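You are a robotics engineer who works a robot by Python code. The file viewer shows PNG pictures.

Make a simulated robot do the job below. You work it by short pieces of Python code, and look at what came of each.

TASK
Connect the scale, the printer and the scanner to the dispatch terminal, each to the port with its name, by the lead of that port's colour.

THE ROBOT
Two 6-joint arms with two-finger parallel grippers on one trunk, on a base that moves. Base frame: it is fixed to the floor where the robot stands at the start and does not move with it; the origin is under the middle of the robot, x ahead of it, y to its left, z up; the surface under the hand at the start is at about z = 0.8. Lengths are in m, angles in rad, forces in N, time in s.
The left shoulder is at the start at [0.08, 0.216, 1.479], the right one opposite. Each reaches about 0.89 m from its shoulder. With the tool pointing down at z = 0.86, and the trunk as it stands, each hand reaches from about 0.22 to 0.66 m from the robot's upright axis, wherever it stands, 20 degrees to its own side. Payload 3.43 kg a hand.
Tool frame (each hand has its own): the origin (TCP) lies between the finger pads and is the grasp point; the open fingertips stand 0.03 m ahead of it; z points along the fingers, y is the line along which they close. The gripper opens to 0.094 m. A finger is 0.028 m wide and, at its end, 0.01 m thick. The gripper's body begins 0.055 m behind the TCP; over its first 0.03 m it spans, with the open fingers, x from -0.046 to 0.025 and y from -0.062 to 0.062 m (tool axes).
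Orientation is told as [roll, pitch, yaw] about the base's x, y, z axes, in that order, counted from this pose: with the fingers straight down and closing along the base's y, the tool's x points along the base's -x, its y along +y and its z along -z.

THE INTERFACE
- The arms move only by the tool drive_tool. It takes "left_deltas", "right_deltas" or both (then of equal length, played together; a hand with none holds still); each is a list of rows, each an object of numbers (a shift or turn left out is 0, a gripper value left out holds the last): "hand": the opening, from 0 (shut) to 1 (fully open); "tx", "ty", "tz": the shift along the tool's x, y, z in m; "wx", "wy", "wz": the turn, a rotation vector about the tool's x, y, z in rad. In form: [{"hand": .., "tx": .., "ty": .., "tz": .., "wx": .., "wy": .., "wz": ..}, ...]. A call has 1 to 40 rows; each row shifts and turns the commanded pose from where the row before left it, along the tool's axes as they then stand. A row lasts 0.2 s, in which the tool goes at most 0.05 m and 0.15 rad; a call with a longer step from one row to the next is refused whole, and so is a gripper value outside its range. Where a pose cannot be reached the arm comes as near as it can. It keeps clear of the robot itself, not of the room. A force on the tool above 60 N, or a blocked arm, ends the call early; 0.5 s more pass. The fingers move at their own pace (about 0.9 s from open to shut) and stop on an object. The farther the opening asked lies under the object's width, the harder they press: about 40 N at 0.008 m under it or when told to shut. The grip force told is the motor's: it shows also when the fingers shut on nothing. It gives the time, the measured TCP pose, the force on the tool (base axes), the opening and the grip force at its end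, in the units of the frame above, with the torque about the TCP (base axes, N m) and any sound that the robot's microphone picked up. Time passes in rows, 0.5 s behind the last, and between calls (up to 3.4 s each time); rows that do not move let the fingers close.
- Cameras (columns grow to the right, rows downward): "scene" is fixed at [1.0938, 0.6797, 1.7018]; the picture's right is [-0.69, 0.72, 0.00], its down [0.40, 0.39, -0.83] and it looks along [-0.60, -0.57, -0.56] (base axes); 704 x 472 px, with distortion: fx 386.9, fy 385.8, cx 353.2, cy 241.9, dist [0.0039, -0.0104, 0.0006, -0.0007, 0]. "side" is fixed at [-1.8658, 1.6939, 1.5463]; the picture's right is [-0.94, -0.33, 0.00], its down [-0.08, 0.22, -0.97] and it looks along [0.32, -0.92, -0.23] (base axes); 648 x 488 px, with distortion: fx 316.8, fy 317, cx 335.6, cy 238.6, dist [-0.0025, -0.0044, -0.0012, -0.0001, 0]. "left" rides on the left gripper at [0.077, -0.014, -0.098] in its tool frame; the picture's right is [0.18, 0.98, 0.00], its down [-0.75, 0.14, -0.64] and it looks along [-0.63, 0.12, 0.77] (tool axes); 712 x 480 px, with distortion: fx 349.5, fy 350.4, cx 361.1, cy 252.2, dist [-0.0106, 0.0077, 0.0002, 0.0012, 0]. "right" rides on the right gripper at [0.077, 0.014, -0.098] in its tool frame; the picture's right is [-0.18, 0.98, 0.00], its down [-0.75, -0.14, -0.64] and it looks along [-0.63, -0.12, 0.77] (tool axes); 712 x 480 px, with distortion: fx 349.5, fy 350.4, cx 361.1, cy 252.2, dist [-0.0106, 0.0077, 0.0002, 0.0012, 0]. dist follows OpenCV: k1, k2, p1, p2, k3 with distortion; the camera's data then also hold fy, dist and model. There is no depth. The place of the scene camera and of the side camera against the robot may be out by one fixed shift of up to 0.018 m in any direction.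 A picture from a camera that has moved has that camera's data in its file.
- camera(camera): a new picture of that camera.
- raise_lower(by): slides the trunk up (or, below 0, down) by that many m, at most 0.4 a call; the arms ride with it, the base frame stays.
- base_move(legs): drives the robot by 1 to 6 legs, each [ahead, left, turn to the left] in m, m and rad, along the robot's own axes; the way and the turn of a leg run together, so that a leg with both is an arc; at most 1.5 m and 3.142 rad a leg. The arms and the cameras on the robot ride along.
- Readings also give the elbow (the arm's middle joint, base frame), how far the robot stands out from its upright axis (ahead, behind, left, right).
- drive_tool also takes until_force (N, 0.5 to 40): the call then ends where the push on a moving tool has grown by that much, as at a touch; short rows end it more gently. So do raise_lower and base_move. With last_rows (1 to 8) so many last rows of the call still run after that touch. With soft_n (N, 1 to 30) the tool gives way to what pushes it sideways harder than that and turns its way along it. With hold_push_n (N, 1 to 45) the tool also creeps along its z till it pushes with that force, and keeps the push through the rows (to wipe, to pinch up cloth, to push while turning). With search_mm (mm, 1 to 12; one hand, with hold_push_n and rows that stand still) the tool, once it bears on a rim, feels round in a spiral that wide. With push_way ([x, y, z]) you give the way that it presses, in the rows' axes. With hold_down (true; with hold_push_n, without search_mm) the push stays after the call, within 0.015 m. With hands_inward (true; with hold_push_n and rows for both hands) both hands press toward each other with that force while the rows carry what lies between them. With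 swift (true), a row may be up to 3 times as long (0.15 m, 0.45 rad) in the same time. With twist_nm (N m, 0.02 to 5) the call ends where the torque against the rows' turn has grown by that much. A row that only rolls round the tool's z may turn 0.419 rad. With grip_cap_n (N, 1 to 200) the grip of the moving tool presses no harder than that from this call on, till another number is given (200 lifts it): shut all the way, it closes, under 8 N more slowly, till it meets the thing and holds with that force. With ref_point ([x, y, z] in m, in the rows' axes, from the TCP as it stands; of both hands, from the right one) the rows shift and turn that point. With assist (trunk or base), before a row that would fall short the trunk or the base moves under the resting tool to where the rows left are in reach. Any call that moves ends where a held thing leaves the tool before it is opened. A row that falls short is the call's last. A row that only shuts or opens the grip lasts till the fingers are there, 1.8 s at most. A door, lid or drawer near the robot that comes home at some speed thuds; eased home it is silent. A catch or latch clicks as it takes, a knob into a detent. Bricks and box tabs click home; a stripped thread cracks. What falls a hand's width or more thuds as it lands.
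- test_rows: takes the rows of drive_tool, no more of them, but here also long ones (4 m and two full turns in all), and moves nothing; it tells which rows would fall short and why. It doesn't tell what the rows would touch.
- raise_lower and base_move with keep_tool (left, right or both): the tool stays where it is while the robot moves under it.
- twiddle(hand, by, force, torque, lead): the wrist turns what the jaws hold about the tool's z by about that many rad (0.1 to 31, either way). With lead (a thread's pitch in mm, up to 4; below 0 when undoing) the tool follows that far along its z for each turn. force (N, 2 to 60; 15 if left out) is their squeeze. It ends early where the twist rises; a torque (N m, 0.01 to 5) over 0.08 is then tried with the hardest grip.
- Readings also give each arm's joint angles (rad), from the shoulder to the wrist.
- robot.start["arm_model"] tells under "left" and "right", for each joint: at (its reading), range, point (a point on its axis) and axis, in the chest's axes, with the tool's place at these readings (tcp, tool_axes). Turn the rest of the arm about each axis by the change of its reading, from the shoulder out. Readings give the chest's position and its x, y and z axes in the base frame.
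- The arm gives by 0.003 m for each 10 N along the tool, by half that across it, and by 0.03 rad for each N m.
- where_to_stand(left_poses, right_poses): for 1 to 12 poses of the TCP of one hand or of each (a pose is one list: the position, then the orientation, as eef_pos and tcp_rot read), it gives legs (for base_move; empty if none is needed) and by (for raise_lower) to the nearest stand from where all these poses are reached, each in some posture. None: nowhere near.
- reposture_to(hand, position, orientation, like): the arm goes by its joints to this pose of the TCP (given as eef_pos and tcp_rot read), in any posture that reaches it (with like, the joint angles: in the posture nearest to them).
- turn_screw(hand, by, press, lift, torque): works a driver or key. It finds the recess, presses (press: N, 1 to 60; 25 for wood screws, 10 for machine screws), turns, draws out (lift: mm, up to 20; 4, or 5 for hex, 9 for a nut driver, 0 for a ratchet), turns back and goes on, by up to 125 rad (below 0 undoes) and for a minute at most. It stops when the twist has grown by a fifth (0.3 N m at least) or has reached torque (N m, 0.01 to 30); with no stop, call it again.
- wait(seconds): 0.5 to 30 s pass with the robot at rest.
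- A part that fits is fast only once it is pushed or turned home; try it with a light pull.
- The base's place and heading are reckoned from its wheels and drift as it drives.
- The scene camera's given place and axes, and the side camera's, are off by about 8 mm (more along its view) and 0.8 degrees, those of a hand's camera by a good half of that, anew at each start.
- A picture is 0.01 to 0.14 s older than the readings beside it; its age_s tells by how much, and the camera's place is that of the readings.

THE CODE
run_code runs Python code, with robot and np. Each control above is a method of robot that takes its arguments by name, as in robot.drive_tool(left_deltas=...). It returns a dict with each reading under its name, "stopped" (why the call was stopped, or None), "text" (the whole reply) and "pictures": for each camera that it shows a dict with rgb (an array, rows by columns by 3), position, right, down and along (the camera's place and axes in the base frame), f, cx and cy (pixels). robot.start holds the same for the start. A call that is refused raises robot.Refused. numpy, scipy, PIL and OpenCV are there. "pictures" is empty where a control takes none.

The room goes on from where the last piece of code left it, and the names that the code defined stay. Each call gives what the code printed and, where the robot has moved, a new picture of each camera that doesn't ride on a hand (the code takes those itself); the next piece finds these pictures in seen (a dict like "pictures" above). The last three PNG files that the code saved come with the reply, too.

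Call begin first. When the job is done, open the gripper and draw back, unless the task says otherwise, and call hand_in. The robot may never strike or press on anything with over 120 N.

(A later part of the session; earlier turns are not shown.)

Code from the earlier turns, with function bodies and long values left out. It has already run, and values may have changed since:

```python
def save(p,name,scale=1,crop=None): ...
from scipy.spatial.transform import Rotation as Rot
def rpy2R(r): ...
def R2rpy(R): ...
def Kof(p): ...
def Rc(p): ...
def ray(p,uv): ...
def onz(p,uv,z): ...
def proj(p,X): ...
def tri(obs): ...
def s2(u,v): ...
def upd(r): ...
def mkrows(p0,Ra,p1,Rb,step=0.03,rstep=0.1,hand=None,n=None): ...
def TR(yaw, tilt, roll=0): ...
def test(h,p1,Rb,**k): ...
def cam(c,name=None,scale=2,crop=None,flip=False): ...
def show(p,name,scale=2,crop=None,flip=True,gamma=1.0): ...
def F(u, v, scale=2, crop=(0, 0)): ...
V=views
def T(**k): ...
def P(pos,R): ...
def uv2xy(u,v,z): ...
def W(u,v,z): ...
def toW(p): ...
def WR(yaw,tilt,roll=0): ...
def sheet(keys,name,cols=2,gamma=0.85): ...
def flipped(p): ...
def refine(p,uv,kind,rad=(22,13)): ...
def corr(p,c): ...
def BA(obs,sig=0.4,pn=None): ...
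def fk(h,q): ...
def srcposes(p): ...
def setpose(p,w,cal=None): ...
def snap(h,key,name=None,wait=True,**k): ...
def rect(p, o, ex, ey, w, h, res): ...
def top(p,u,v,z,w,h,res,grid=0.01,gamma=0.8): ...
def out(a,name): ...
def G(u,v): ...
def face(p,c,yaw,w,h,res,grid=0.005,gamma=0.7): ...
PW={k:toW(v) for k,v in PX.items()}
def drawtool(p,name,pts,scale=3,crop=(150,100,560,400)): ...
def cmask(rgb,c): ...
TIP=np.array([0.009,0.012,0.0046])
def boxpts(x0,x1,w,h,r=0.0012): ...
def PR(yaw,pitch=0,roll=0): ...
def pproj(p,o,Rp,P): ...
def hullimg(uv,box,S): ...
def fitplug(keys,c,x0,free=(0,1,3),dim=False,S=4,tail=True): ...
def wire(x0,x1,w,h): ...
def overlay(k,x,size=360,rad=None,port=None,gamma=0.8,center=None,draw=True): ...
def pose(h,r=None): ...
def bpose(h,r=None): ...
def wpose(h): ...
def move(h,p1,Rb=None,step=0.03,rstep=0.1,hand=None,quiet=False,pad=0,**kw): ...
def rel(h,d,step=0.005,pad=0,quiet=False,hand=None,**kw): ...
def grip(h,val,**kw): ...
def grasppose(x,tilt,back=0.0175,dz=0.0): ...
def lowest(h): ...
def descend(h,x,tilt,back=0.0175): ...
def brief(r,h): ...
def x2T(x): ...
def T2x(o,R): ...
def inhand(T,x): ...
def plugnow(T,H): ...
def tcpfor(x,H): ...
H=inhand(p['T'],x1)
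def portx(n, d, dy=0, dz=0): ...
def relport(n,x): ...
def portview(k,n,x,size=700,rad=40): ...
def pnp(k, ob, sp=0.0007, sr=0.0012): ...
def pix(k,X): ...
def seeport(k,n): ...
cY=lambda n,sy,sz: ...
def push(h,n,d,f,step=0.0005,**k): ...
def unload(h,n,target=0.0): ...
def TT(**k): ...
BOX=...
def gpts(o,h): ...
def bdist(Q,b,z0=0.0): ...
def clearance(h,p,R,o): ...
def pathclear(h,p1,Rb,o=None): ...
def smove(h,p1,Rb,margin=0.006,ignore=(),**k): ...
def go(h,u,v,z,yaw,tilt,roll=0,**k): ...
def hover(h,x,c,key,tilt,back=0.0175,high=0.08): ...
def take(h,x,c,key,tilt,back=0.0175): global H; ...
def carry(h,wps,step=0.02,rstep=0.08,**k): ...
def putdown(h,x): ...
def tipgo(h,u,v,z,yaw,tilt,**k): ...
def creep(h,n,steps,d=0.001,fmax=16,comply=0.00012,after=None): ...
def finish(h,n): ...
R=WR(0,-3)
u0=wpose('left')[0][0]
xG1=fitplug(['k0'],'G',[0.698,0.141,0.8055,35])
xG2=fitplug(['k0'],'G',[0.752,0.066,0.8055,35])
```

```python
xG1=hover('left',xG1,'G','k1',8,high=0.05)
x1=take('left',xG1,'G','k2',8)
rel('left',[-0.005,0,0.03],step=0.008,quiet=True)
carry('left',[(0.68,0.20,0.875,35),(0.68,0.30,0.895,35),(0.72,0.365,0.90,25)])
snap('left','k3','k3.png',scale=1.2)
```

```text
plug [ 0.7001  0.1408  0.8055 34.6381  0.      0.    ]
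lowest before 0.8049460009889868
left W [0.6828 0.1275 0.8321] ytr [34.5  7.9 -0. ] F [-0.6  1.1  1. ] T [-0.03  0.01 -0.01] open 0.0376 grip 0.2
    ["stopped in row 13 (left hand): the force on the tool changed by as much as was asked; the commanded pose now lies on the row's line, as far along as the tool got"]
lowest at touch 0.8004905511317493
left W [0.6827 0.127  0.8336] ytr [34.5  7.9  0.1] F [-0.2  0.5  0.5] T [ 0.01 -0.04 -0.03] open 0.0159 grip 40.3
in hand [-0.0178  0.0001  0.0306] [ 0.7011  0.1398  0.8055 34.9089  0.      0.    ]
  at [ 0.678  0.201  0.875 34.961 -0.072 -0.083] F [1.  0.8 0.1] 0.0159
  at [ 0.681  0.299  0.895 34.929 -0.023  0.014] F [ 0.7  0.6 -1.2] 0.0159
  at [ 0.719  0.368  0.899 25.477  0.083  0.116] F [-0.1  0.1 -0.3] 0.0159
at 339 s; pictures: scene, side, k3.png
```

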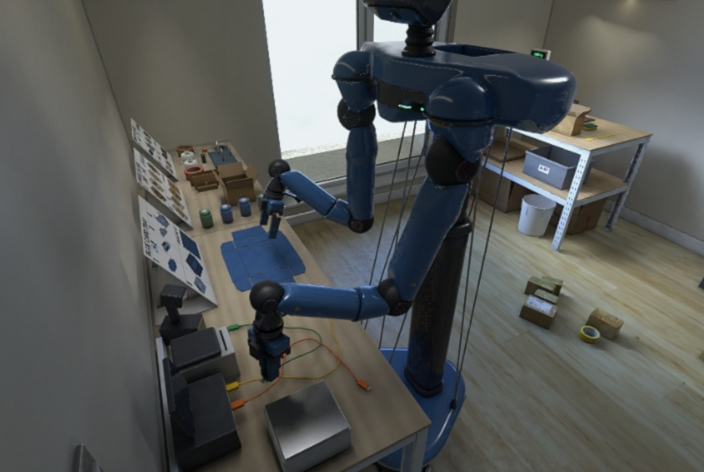

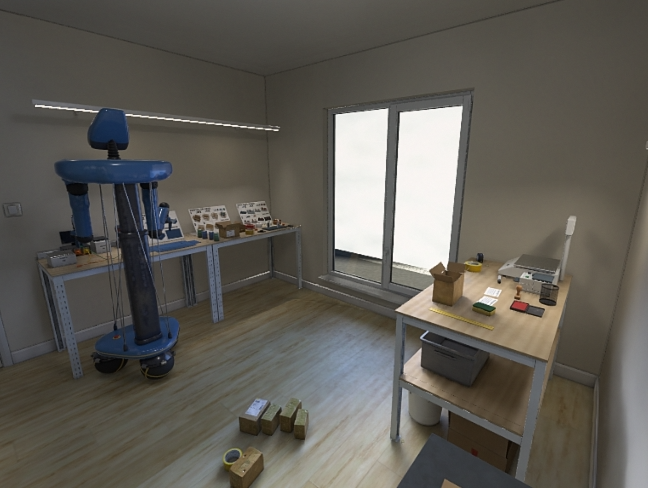

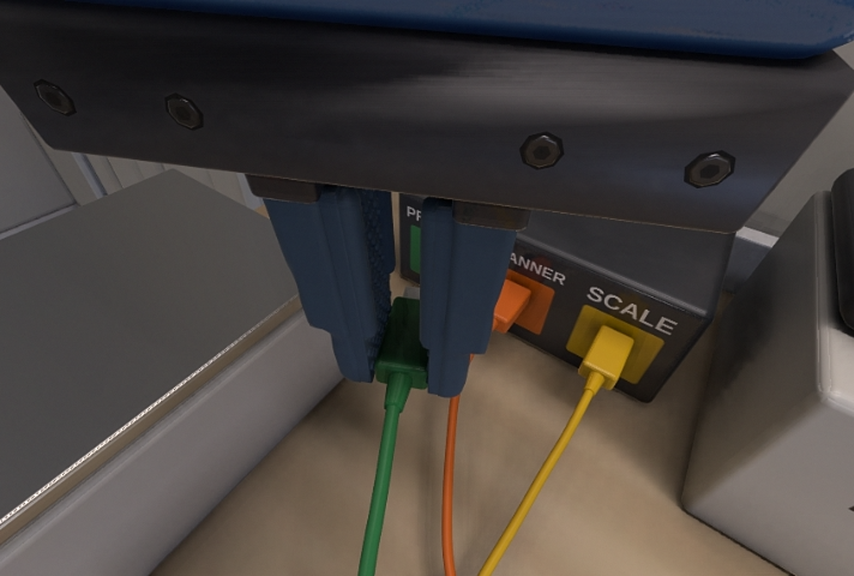

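```python
carry('left',[(0.788,0.412,0.898,5)])
carry('left',[(0.789,0.4153,0.87,0),tuple(portx('G',0.016,dz=0.0005))],step=0.008,until_force=3)
p=snap('left','k4','k4.png',scale=1.5); x4=plugnow(p['T'],H); print(relport('G',x4))
out(portview('k4','G',x4),'g1.png')
```

```text
at [ 0.79   0.411  0.9    4.905 -0.121 -0.293] F [-0.3 -1.   0. ] 0.0159
  at [ 0.789  0.414  0.87   0.007 -0.11   0.1  ] F [ 1.3 -1.1  0.2] 0.0159
  at [ 0.791  0.415  0.842 -0.425  0.004  0.126] F [-1.3 -0.5 -0.2] 0.0159
(array([-6.97, -0.5 ,  0.66]), array([ 0.07, -0.01,  0.14]))
at 345 s; pictures: scene, side, k4.png, g1.png
```

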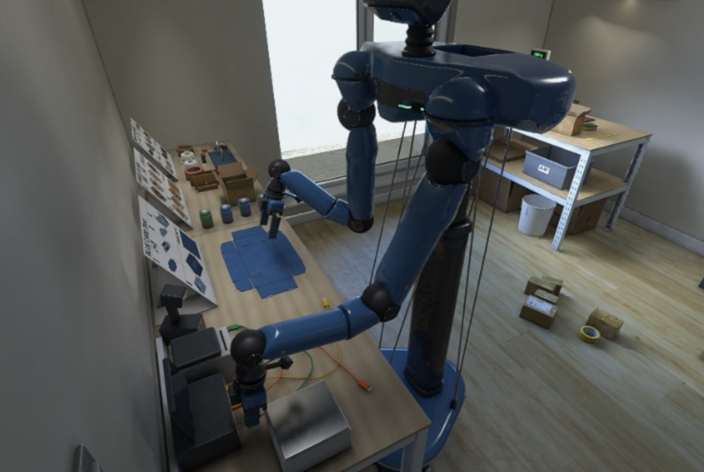

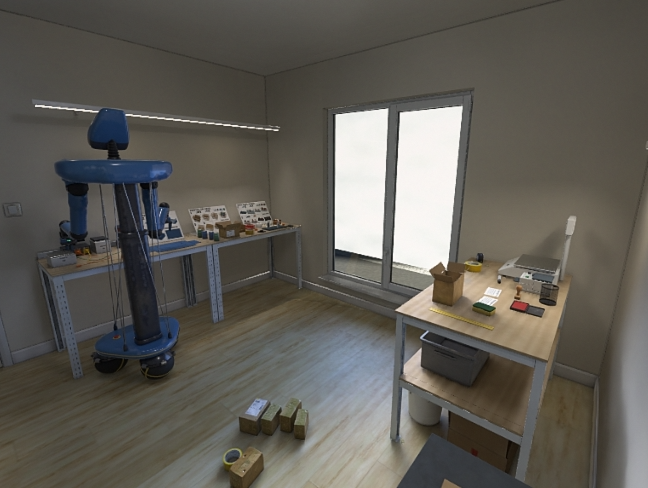

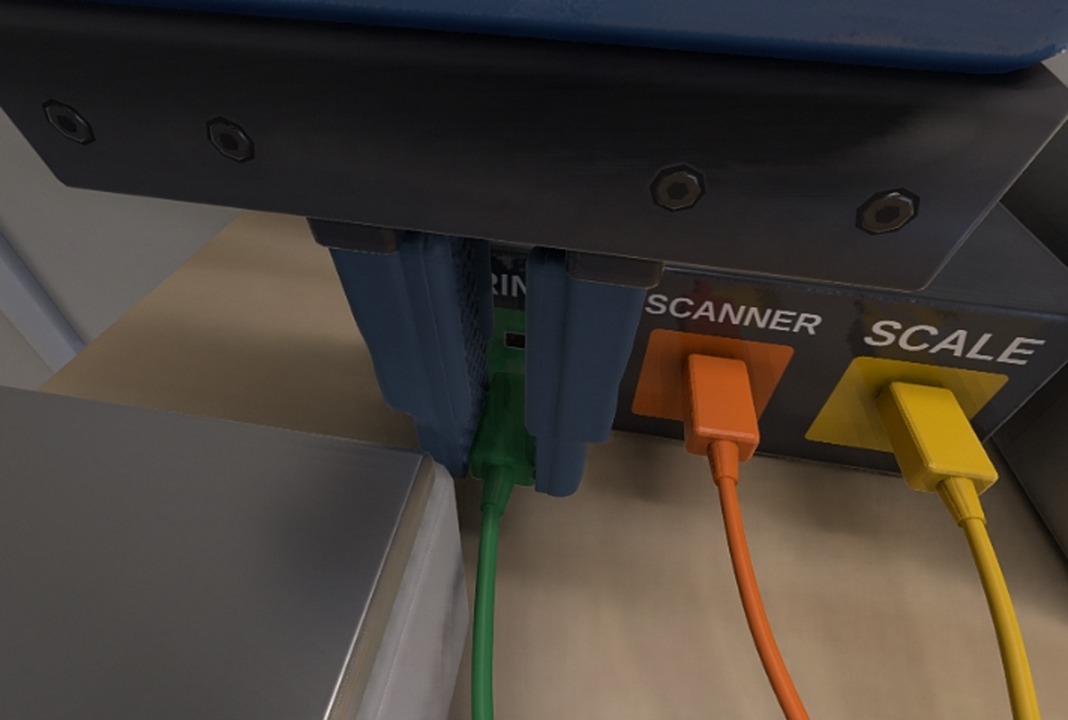

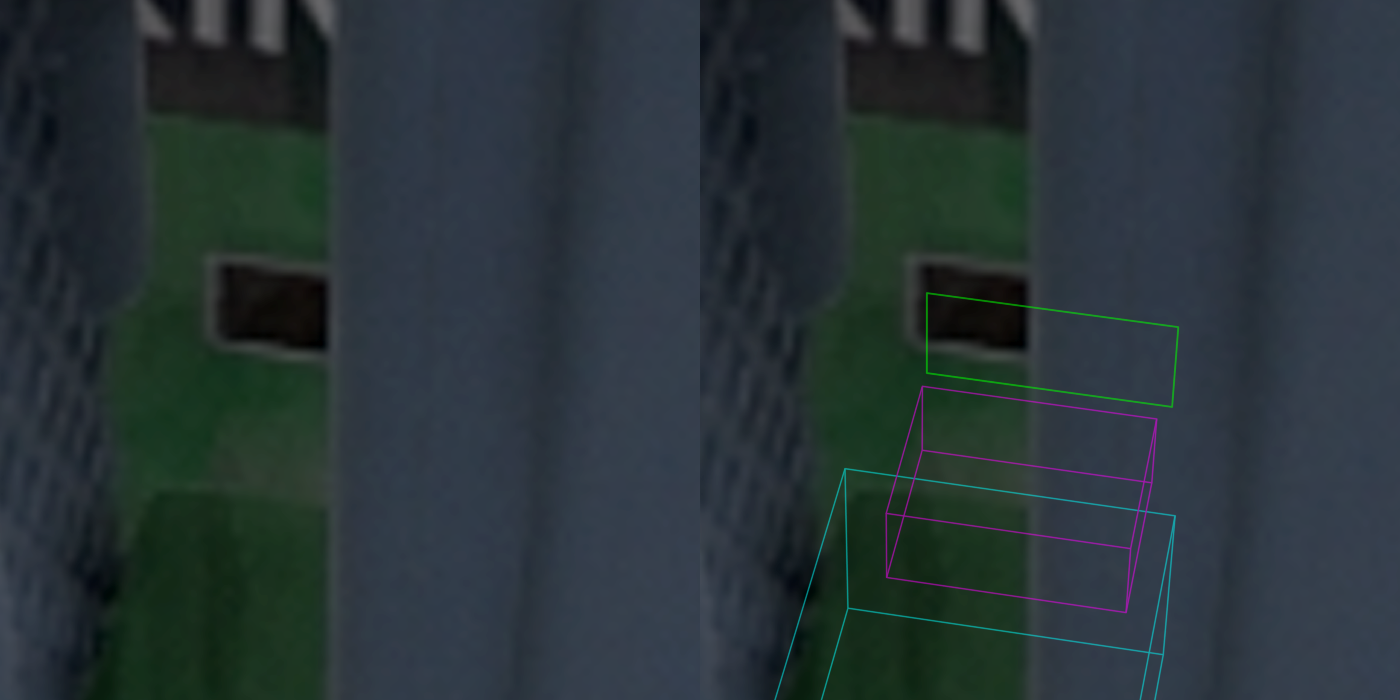

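```python
rel('left',[0,0.0009,0.0004],pad=1)
r=push('left','G',0.016,2.5)
p=snap('left','k5'); out(portview('k5','G',plugnow(p['T'],H),) ,'g1.png')
```

```text
left W [0.7692 0.4163 0.8697] ytr [-0.9  7.9  0.2] F [-0.3 -0.9  0.1] T [0.01 0.03 0.02] open 0.0159 grip 40.5
left W [0.7778 0.416  0.8692] ytr [-0.9  7.9  0.2] F [-0.1  0.3  0.2] T [0.02 0.02 0.02] open 0.0156 grip 39.8
    ["stopped in row 19 (left hand): the force on the tool changed by as much as was asked; the commanded pose now lies on the row's line, as far along as the tool got"]
   tip rel port (array([1.57, 0.57, 0.72]), array([ 0.08, -0.01,  0.14]))
at 350 s; pictures: scene, side, g1.png
```

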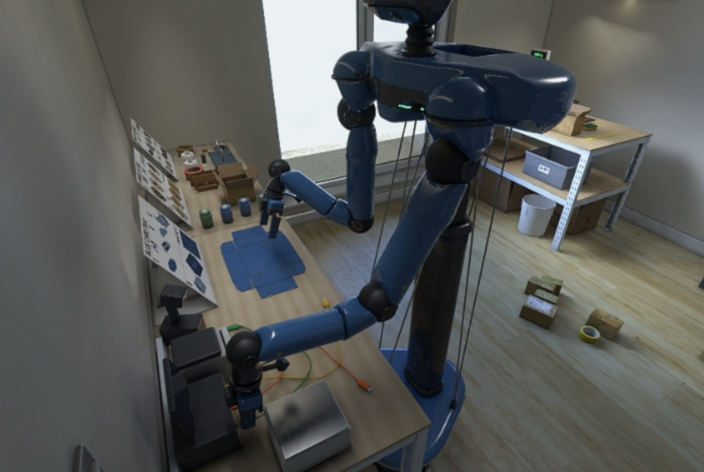

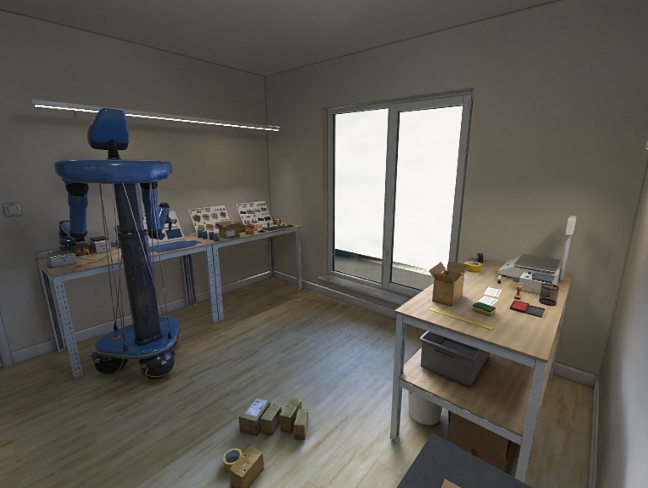

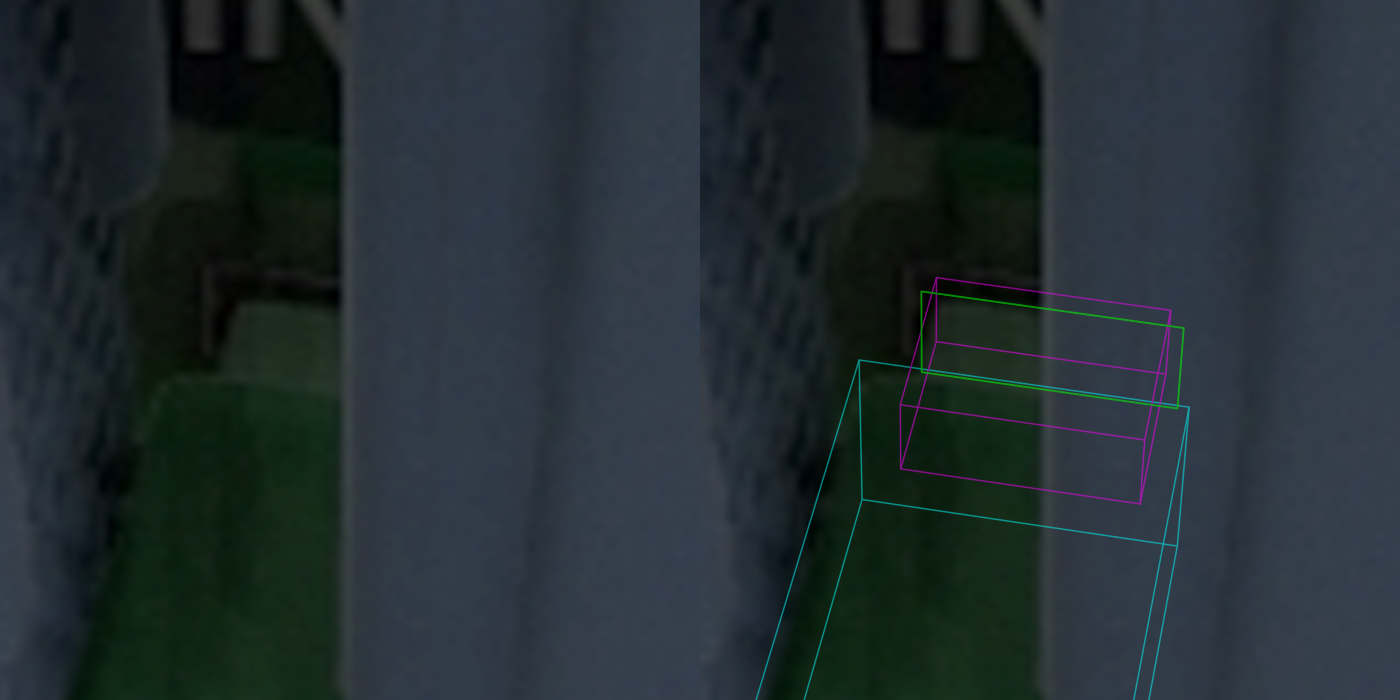

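```python
rel('left',[0,0,0.0003],pad=1,quiet=True)
s=creep('left','G',8,fmax=8)
p=snap('left','k6'); out(portview('k6','G',plugnow(p['T'],H),) ,'g1.png')
```

```text
0 [1.2 0.6 0.5] [ 0.1 -0.2  0.1] F [-0.6 -0.1 -0.3] []
1 [3.  0.5 1. ] [ 0.  -0.3  0.1] F [-2.7  0.3 -2. ] []
2 [3.8 0.7 0.9] [-0.3 -0.   0. ] F [-2.7  0.8  0.3] []
3 [ 2.5  1.  -0.3] [-0.3 -0.2 -0.1] F [-5.8  0.2  0.3] []
4 [ 3.7  0.8 -0.2] [-0.3 -0.2 -0. ] F [-6.1  0.8  0.5] []
5 [4.1 0.8 0.1] [-0.3 -0.2 -0. ] F [-6.9  0.7  0.7] []
6 [ 4.3  1.2 -0.2] [-0.2 -0.4  0.2] F [-7.4  0.6 -0.8] []
7 [ 4.9  0.7 -0.1] [-0.3 -0.4  0.2] F [-9.5 -0.2 -0.6] []
at 359 s; pictures: scene, side, g1.png
```

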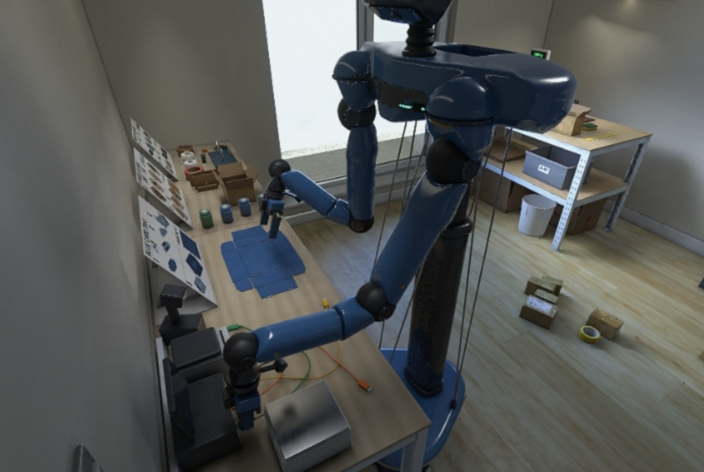

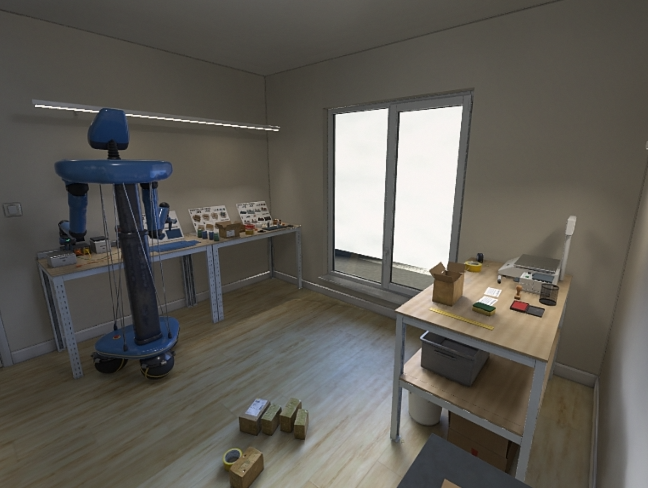

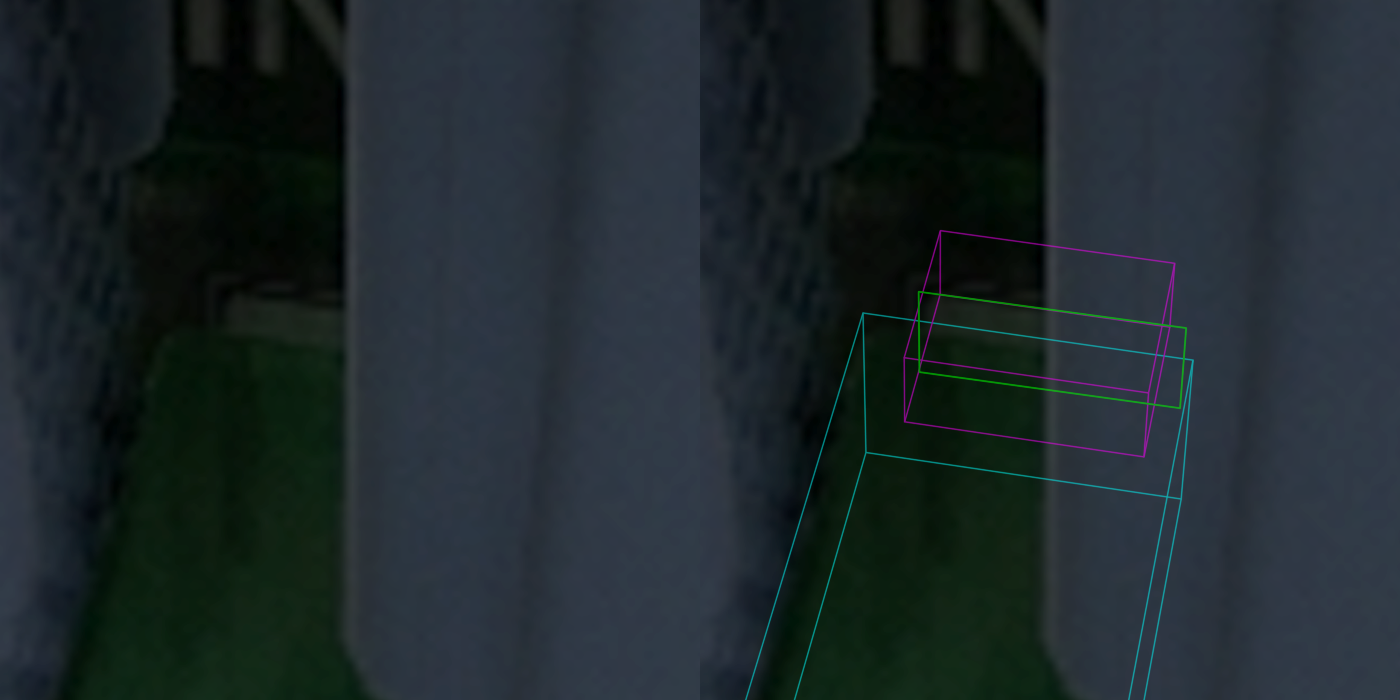

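```python
s=creep('left','G',16,fmax=15)
assert s is not None
finish('left','G')
rel('left',[-0.003,0,0.03],step=0.01,quiet=True)
go('left',0.745,0.385,0.945,0,10,hand=0.9,margin=0.003)
snap('left','k7','k7.png',scale=1.5)
go('left',0.66,0.15,0.95,15,14)
snap('left','k8','k8.png',scale=1.5)
```

```text
0 [ 4.9  0.7 -0.1] [-0.3 -0.4  0.2] F [-9.4 -0.2 -0.3] []
1 [5.8 1.1 0.2] [-0.3 -0.4  0.2] F [-11.5   1.2   1.5] []
2 [6.  1.4 0.4] [-0.3 -0.6  0.3] F [-11.2   1.5   0.8] []
3 [ 9.8  0.5 -0.2] [-0.3 -0.4  0.2] F [-8.7 -0.6 -1.3] ['heard: snap']
4 [ 9.9  0.5 -0.2] [-0.3 -0.5  0.2] F [-8.4 -0.6 -0.8] []
5 [ 9.8  1.3 -1.2] [-0.3 -0.7  0.1] F [-12.   -0.6  -1.1] []
6 [10.2  0.2  0.1] [-0.2 -0.7  0.2] F [-14.8  -0.7   2. ] []
7 [10.5  0.3  0.3] [-0.1 -0.8  0.2] F [-16.5   0.7   1.6] []
  unload [-17.1   0.4   2.2] [10.45  0.55  0.34]
  unload [-11.   -0.2   0.3] [10.73  0.59  0.32]
  unload [-3.1  0.8 -1.5] [10.13  1.39 -0.45]
  unload [-1.3  0.4 -0.2] [10.1   0.99 -0.57]
  unload [2.3 1.4 1.3] [ 9.74  0.52 -0.3 ]
left W [0.7862 0.4158 0.868 ] ytr [-1.1  8.4  0.3] F [-0.3  0.8  0.4] T [0.02 0.02 0.01] open 0.0306 grip 0.1
left W [0.7822 0.416  0.8986] ytr [-1.1  8.3  0.3] F [ 0.2  0.7 -0.5] T [-0.01  0.03  0.  ] open 0.0306 grip 0.0
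left W [0.7448 0.3861 0.9471] ytr [-0.1  9.8  0.1] F [0.2 0.2 0.2] T [ 0.01  0.05 -0.06] open 0.0843 grip 0.0
left W [0.6588 0.1508 0.9499] ytr [15.1 13.9 -0.1] F [0.4 0.4 0.5] T [ 0.01 -0.03 -0.02] open 0.0843 grip 0.0
at 381 s; pictures: scene, side, k7.png, k8.png
```

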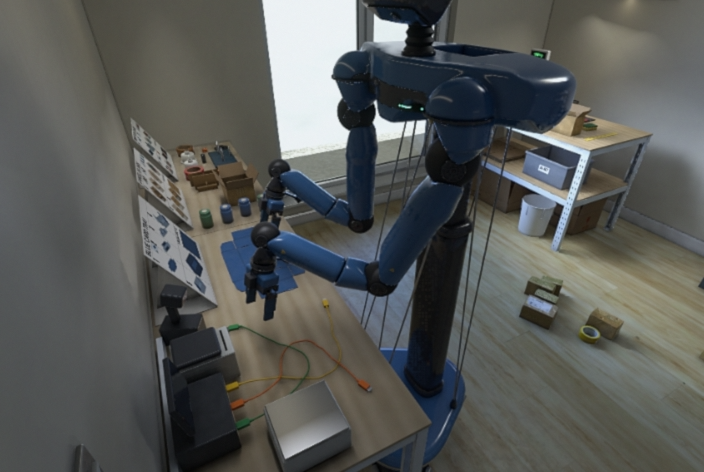

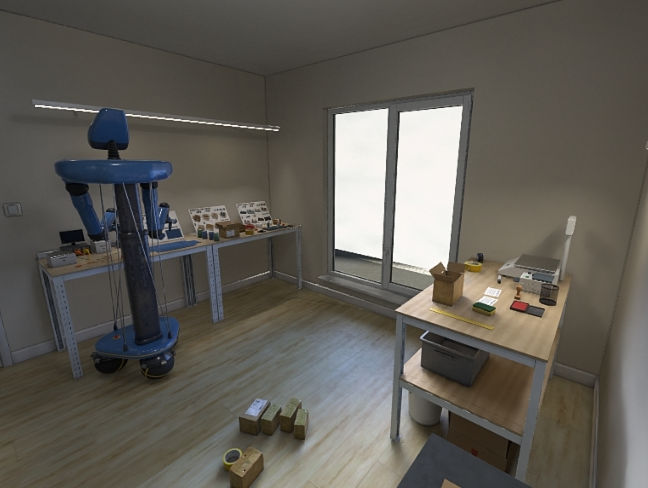

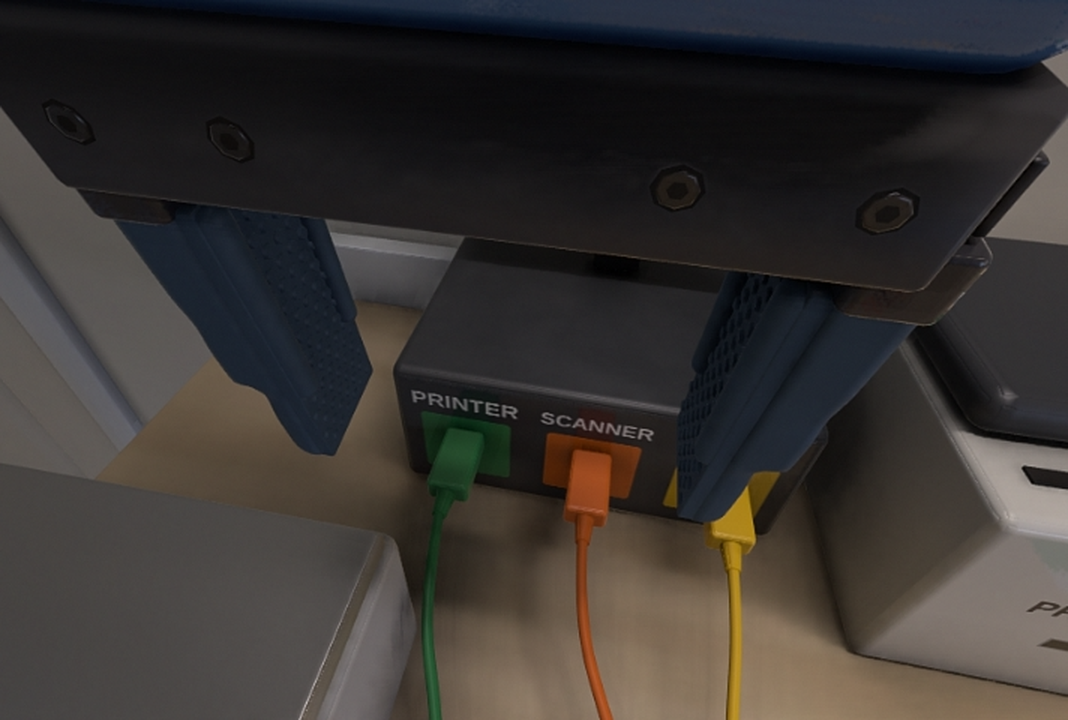

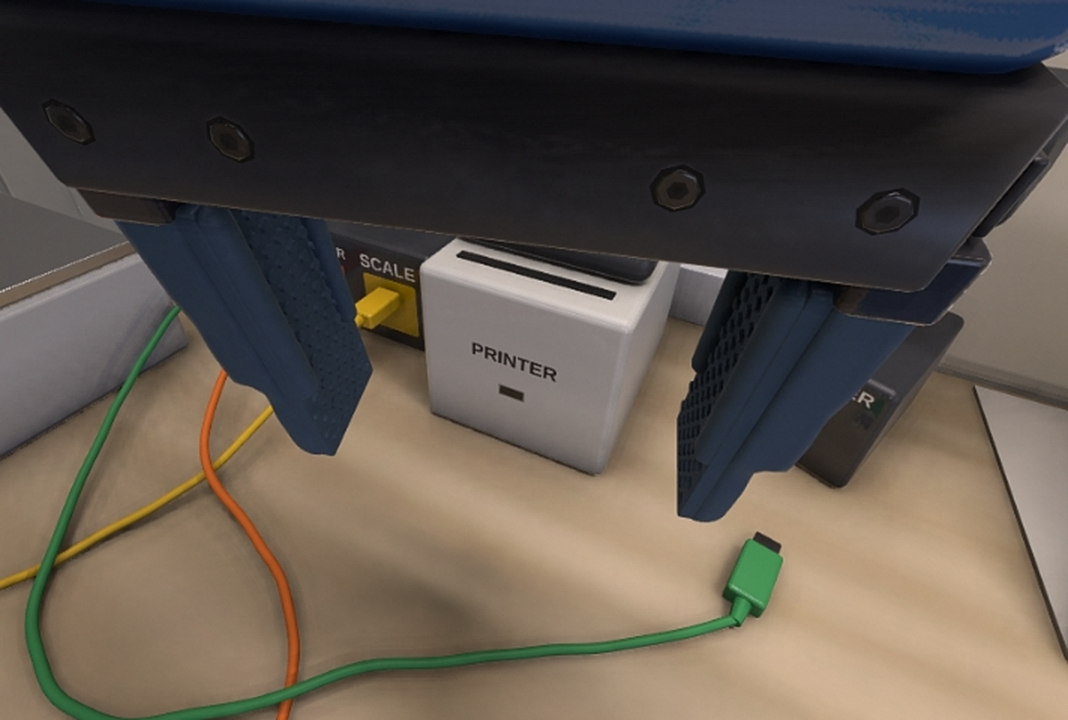

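```python
c=toW(onz(V['k8'],F(762,547,1.5),0.8105)); d=toW(onz(V['k8'],F(745,597,1.5),0.8105)); print(c,d)
xG2=fitplug(['k8'],'G',[c[0],c[1],0.8055,np.degrees(np.arctan2(*(c-d)[1::-1]))]); print(xG2)
tiles=[]; print(np.array(seeport('k8','pr')[1])-pix('k8',PW['pr']))
xG2=hover('left',xG2,'G','m0',14,back=0.017,high=0.06)
out(overlay('m0',xG2,500),'g1.png'); show(V['m0'],'m0.png',1.3)
```

```text
[0.7517 0.0616 0.8105] [0.7238 0.0661 0.8105]
[  0.7537   0.0598   0.8055 -11.5593   0.       0.    ]
[-0.2832 -0.019 ]
plug [  0.7534   0.0602   0.8055 -10.4972   0.       0.    ]
at 385 s; pictures: scene, side, g1.png, m0.png
```

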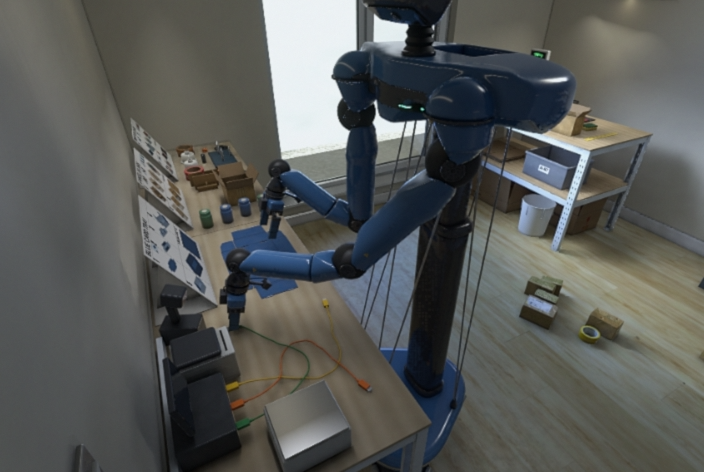

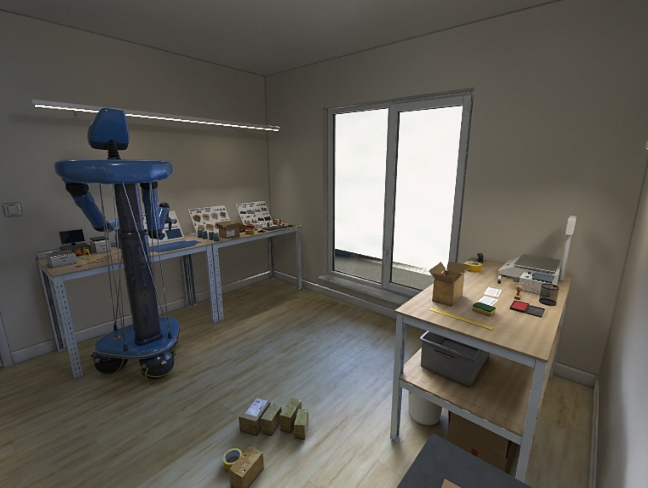

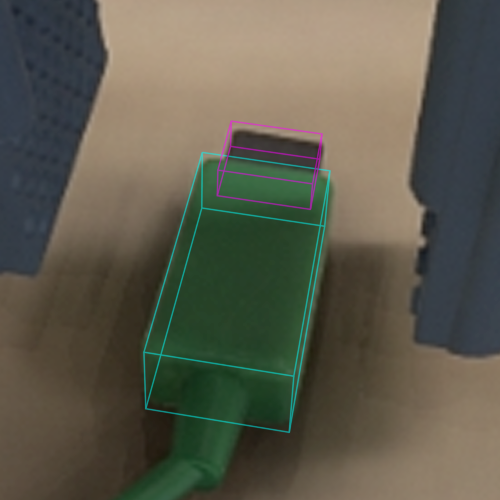

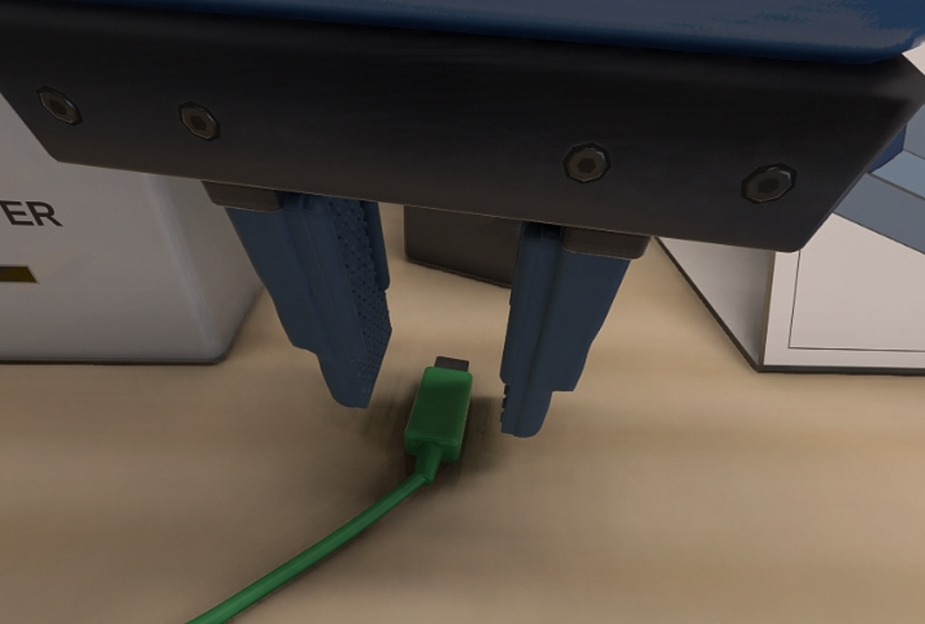

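```python
x1=take('left',xG2,'G','m1',14,back=0.017)
rel('left',[-0.005,0,0.03],step=0.008,quiet=True)
carry('left',[(0.70,0.09,0.86,-15),(0.67,0.17,0.86,-5),(0.70,0.1955,0.845,0),tuple(portx('pr',0.035))])
r=move('left',*tcpfor(portx('pr',0.014,dz=0.0007),H),step=0.005,until_force=3)
p=snap('left','m2','m2.png',scale=1.5); x4=plugnow(p['T'],H); print(relport('pr',x4))
out(portview('m2','pr',x4),'g1.png')
```

```text
lowest before 0.8045951615842734
left W [0.7302 0.0645 0.8326] ytr [-10.5  13.7  -0.1] F [0.1 0.4 0.9] T [ 0.04  0.01 -0.01] open 0.0375 grip 0.2
    ["stopped in row 11 (left hand): the force on the tool changed by as much as was asked; the commanded pose now lies on the row's line, as far along as the tool got"]
lowest at touch 0.8001183696020497
left W [0.7299 0.0629 0.8347] ytr [-10.5  13.7  -0.2] F [ 0.2 -0.2 -0.1] T [-0.02 -0.02  0.01] open 0.0158 grip 39.7
in hand [-0.0171  0.0007  0.0336] [ 0.7541  0.0588  0.8055 -8.3605  0.      0.    ]
  at [  0.7     0.09    0.859 -14.709   0.248  -0.133] F [-0.4  0.4  0.3] 0.0158
  at [ 0.669  0.17   0.86  -5.327 -0.394  0.208] F [ 0.8  0.1 -0.6] 0.0157
  at [ 0.701  0.195  0.844  0.088  0.013 -0.119] F [ 0.9 -0.5  0.1] 0.0157
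  at [ 0.726  0.196  0.842  0.057  0.008 -0.129] F [ 0.6 -0.2 -0.2] 0.0157
left W [0.7246 0.1955 0.8698] ytr [-2.1 13.9  0.1] F [-0.1  0.1  0.3] T [0.01 0.   0.03] open 0.0157 grip 40.0
(array([-3.88,  0.  ,  0.57]), array([0.13, 0.2 , 0.31]))
at 399 s; pictures: scene, side, m2.png, g1.png
```

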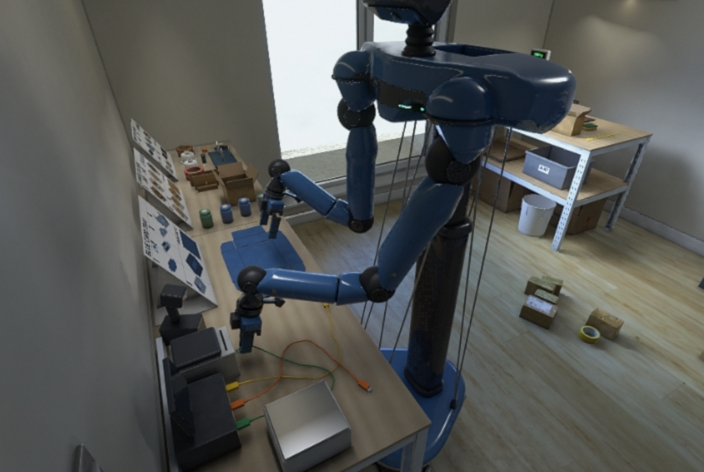

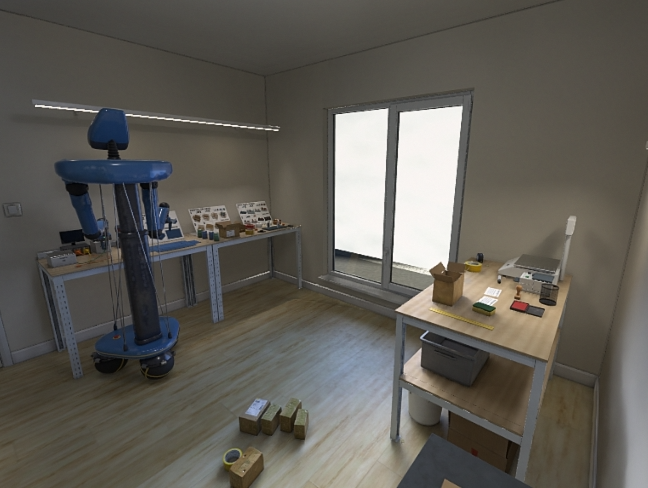

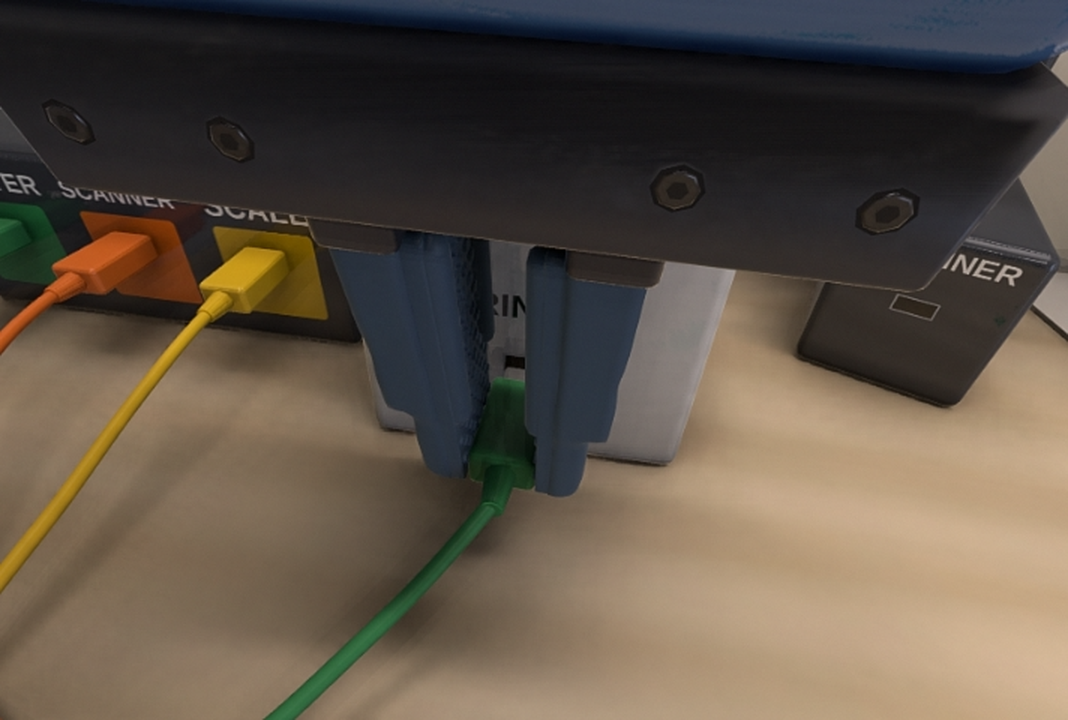

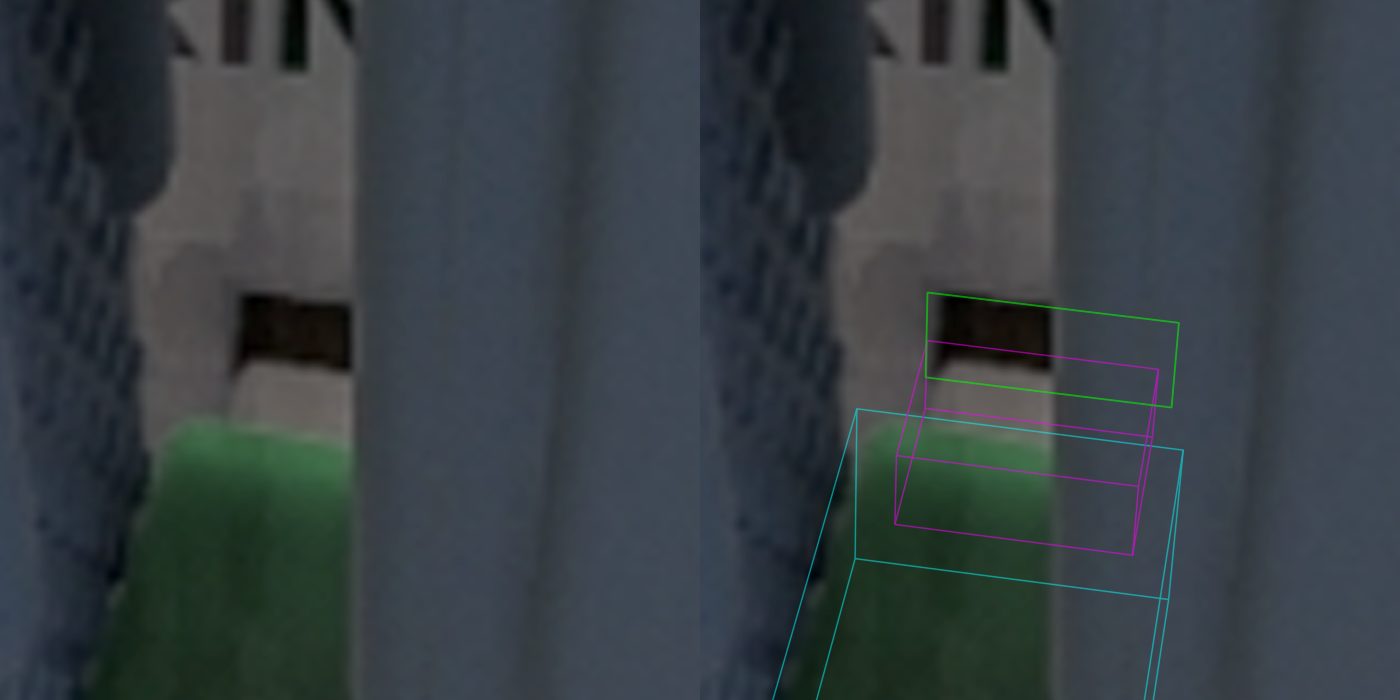

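```python
def fixH():
    global H
    o,R=H; x=R[:,0].copy(); x[1]=0; x/=np.linalg.norm(x); y=np.array([0,1.,0]); H=(np.array([o[0],0.0002,o[2]]),np.array([x,y,np.cross(x,y)]).T)
fixH(); xn=plugnow(V['m2']['T'],H); e=relport('pr',xn); print(e)
def turn_about_tip(h,dyaw):
    t,R=bpose(h); tip=t+R@(H[0]+H[1][:,0]*TIP[0]); Rz=Rot.from_euler('z',dyaw,degrees=True).as_matrix()
    return move(h,tip+Rz@(t-tip),Rz@R,pad=1)
turn_about_tip('left',-e[1][0])
r=push('left','pr',0.012,2.5)
p=snap('left','m3'); out(portview('m3','pr',plugnow(p['T'],H),) ,'g1.png')
```

```text
(array([-3.91, -0.88,  0.56]), array([-2.06,  0.2 ,  0.15]))
left W [0.7236 0.1934 0.8693] ytr [-0.5 13.9  0.2] F [0.1 0.5 1.1] T [ 0.02  0.02 -0.04] open 0.0157 grip 40.2
left W [0.7291 0.1946 0.8687] ytr [-0.4 13.7  0.2] F [-0.7  0.1 -2. ] T [ 0.03  0.03 -0.02] open 0.0157 grip 40.0
    ["stopped in row 14 (left hand): the force on the tool changed by as much as was asked; the commanded pose now lies on the row's line, as far along as the tool got"]
   tip rel port (array([ 1.11, -0.81, -0.  ]), array([-0.36, -0.01,  0.15]))
at 403 s; pictures: scene, side, g1.png
```

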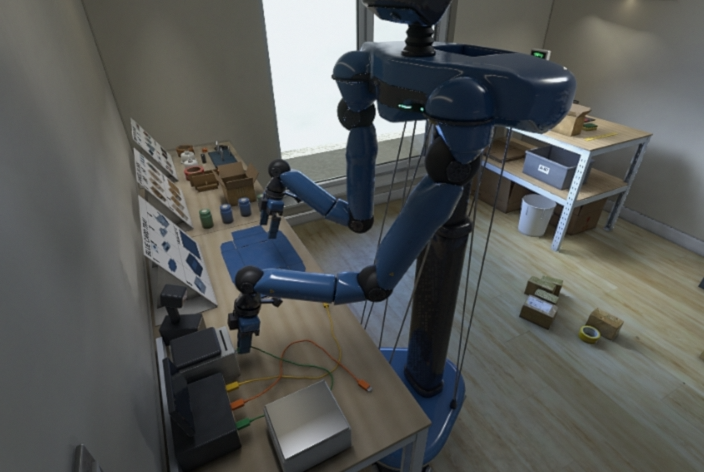

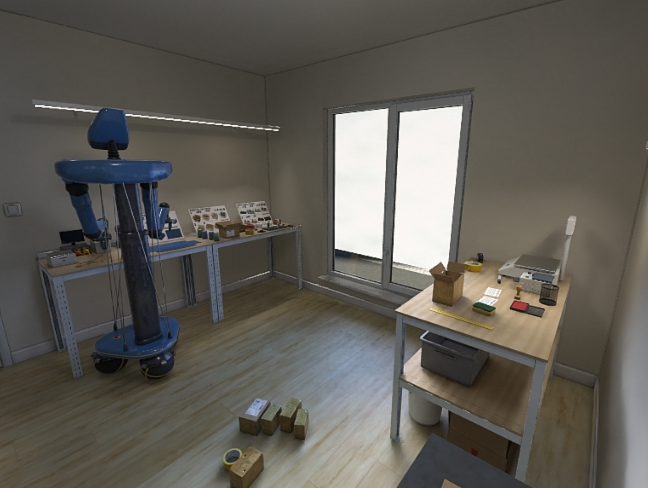

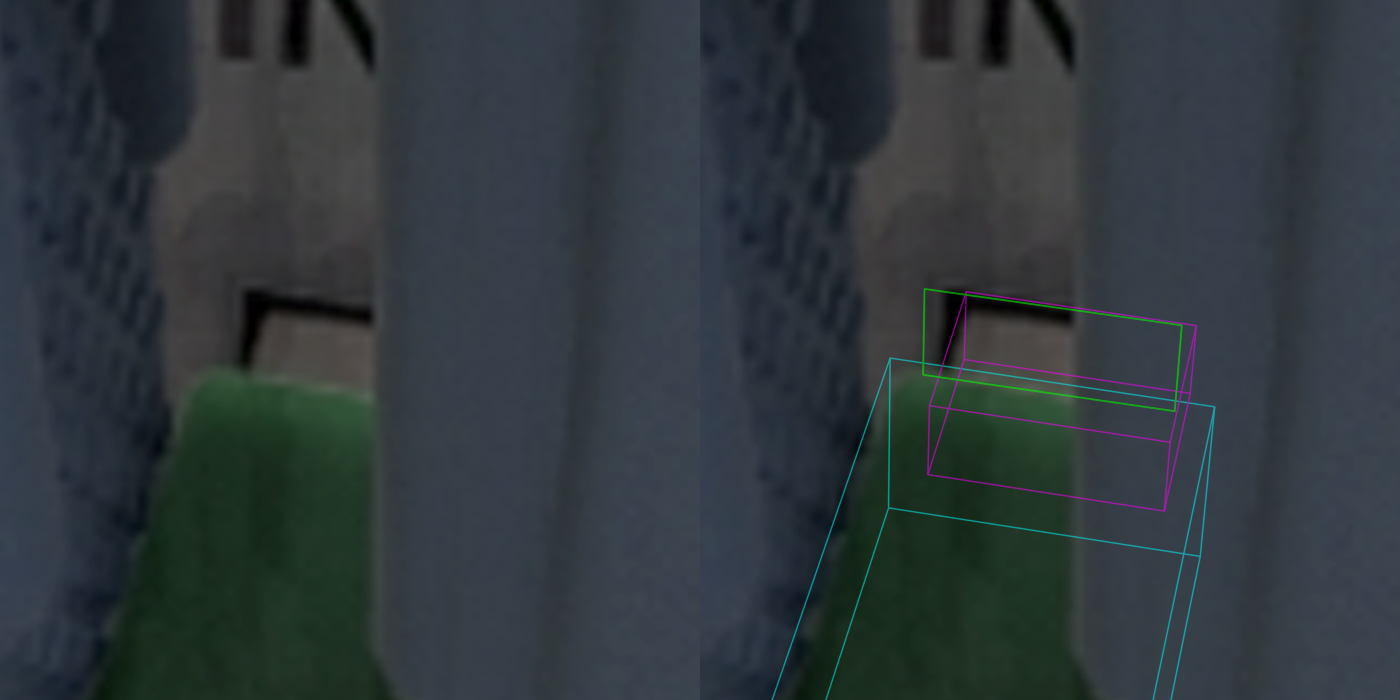

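```python
s=creep('left','pr',12,fmax=15,after=0)
p=snap('left','m4'); out(portview('m4','pr',plugnow(p['T'],H),) ,'g1.png')
```

```text
0 [ 1.5 -1.   0.2] [-0.4 -0.   0.2] F [-1.2  1.1 -1.5] []
1 [ 2.1 -0.4 -0. ] [-0.3 -0.1  0.2] F [-2.8  0.5 -2.7] []
2 [ 3.3 -0.4  0.6] [-0.4 -0.2  0.2] F [-4.2  0.7 -2.3] []
3 [ 2.7 -0.2  0.7] [-0.5 -0.2  0.2] F [-5.   0.  -0.8] []
4 [3.7 0.7 0.3] [-0.3 -0.1  0.2] F [-6.1  2.4  0.3] []
5 [4.3 0.2 0.2] [-0.3 -0.2  0.2] F [-7.5  1.7 -0.2] []
6 [ 4.2 -0.3 -0.2] [-0.3 -0.3  0.3] F [-9.3  1.3  1.1] []
7 [ 4.6 -0.6  0.1] [-0.5 -0.4  0.2] F [-9.8  1.1 -1.3] []
8 [ 5.1  0.3 -0.4] [-0.4 -0.5  0.3] F [-10.7   0.8   0.5] []
9 [5.6 0.1 0.1] [-0.5 -0.5  0.2] F [-11.7   1.    0.9] []
10 [ 8.5  0.4 -0.7] [-0.5 -0.3  0.2] F [-7.8  1.7  1.3] ['heard: snap']
at 413 s; pictures: scene, side, g1.png
```

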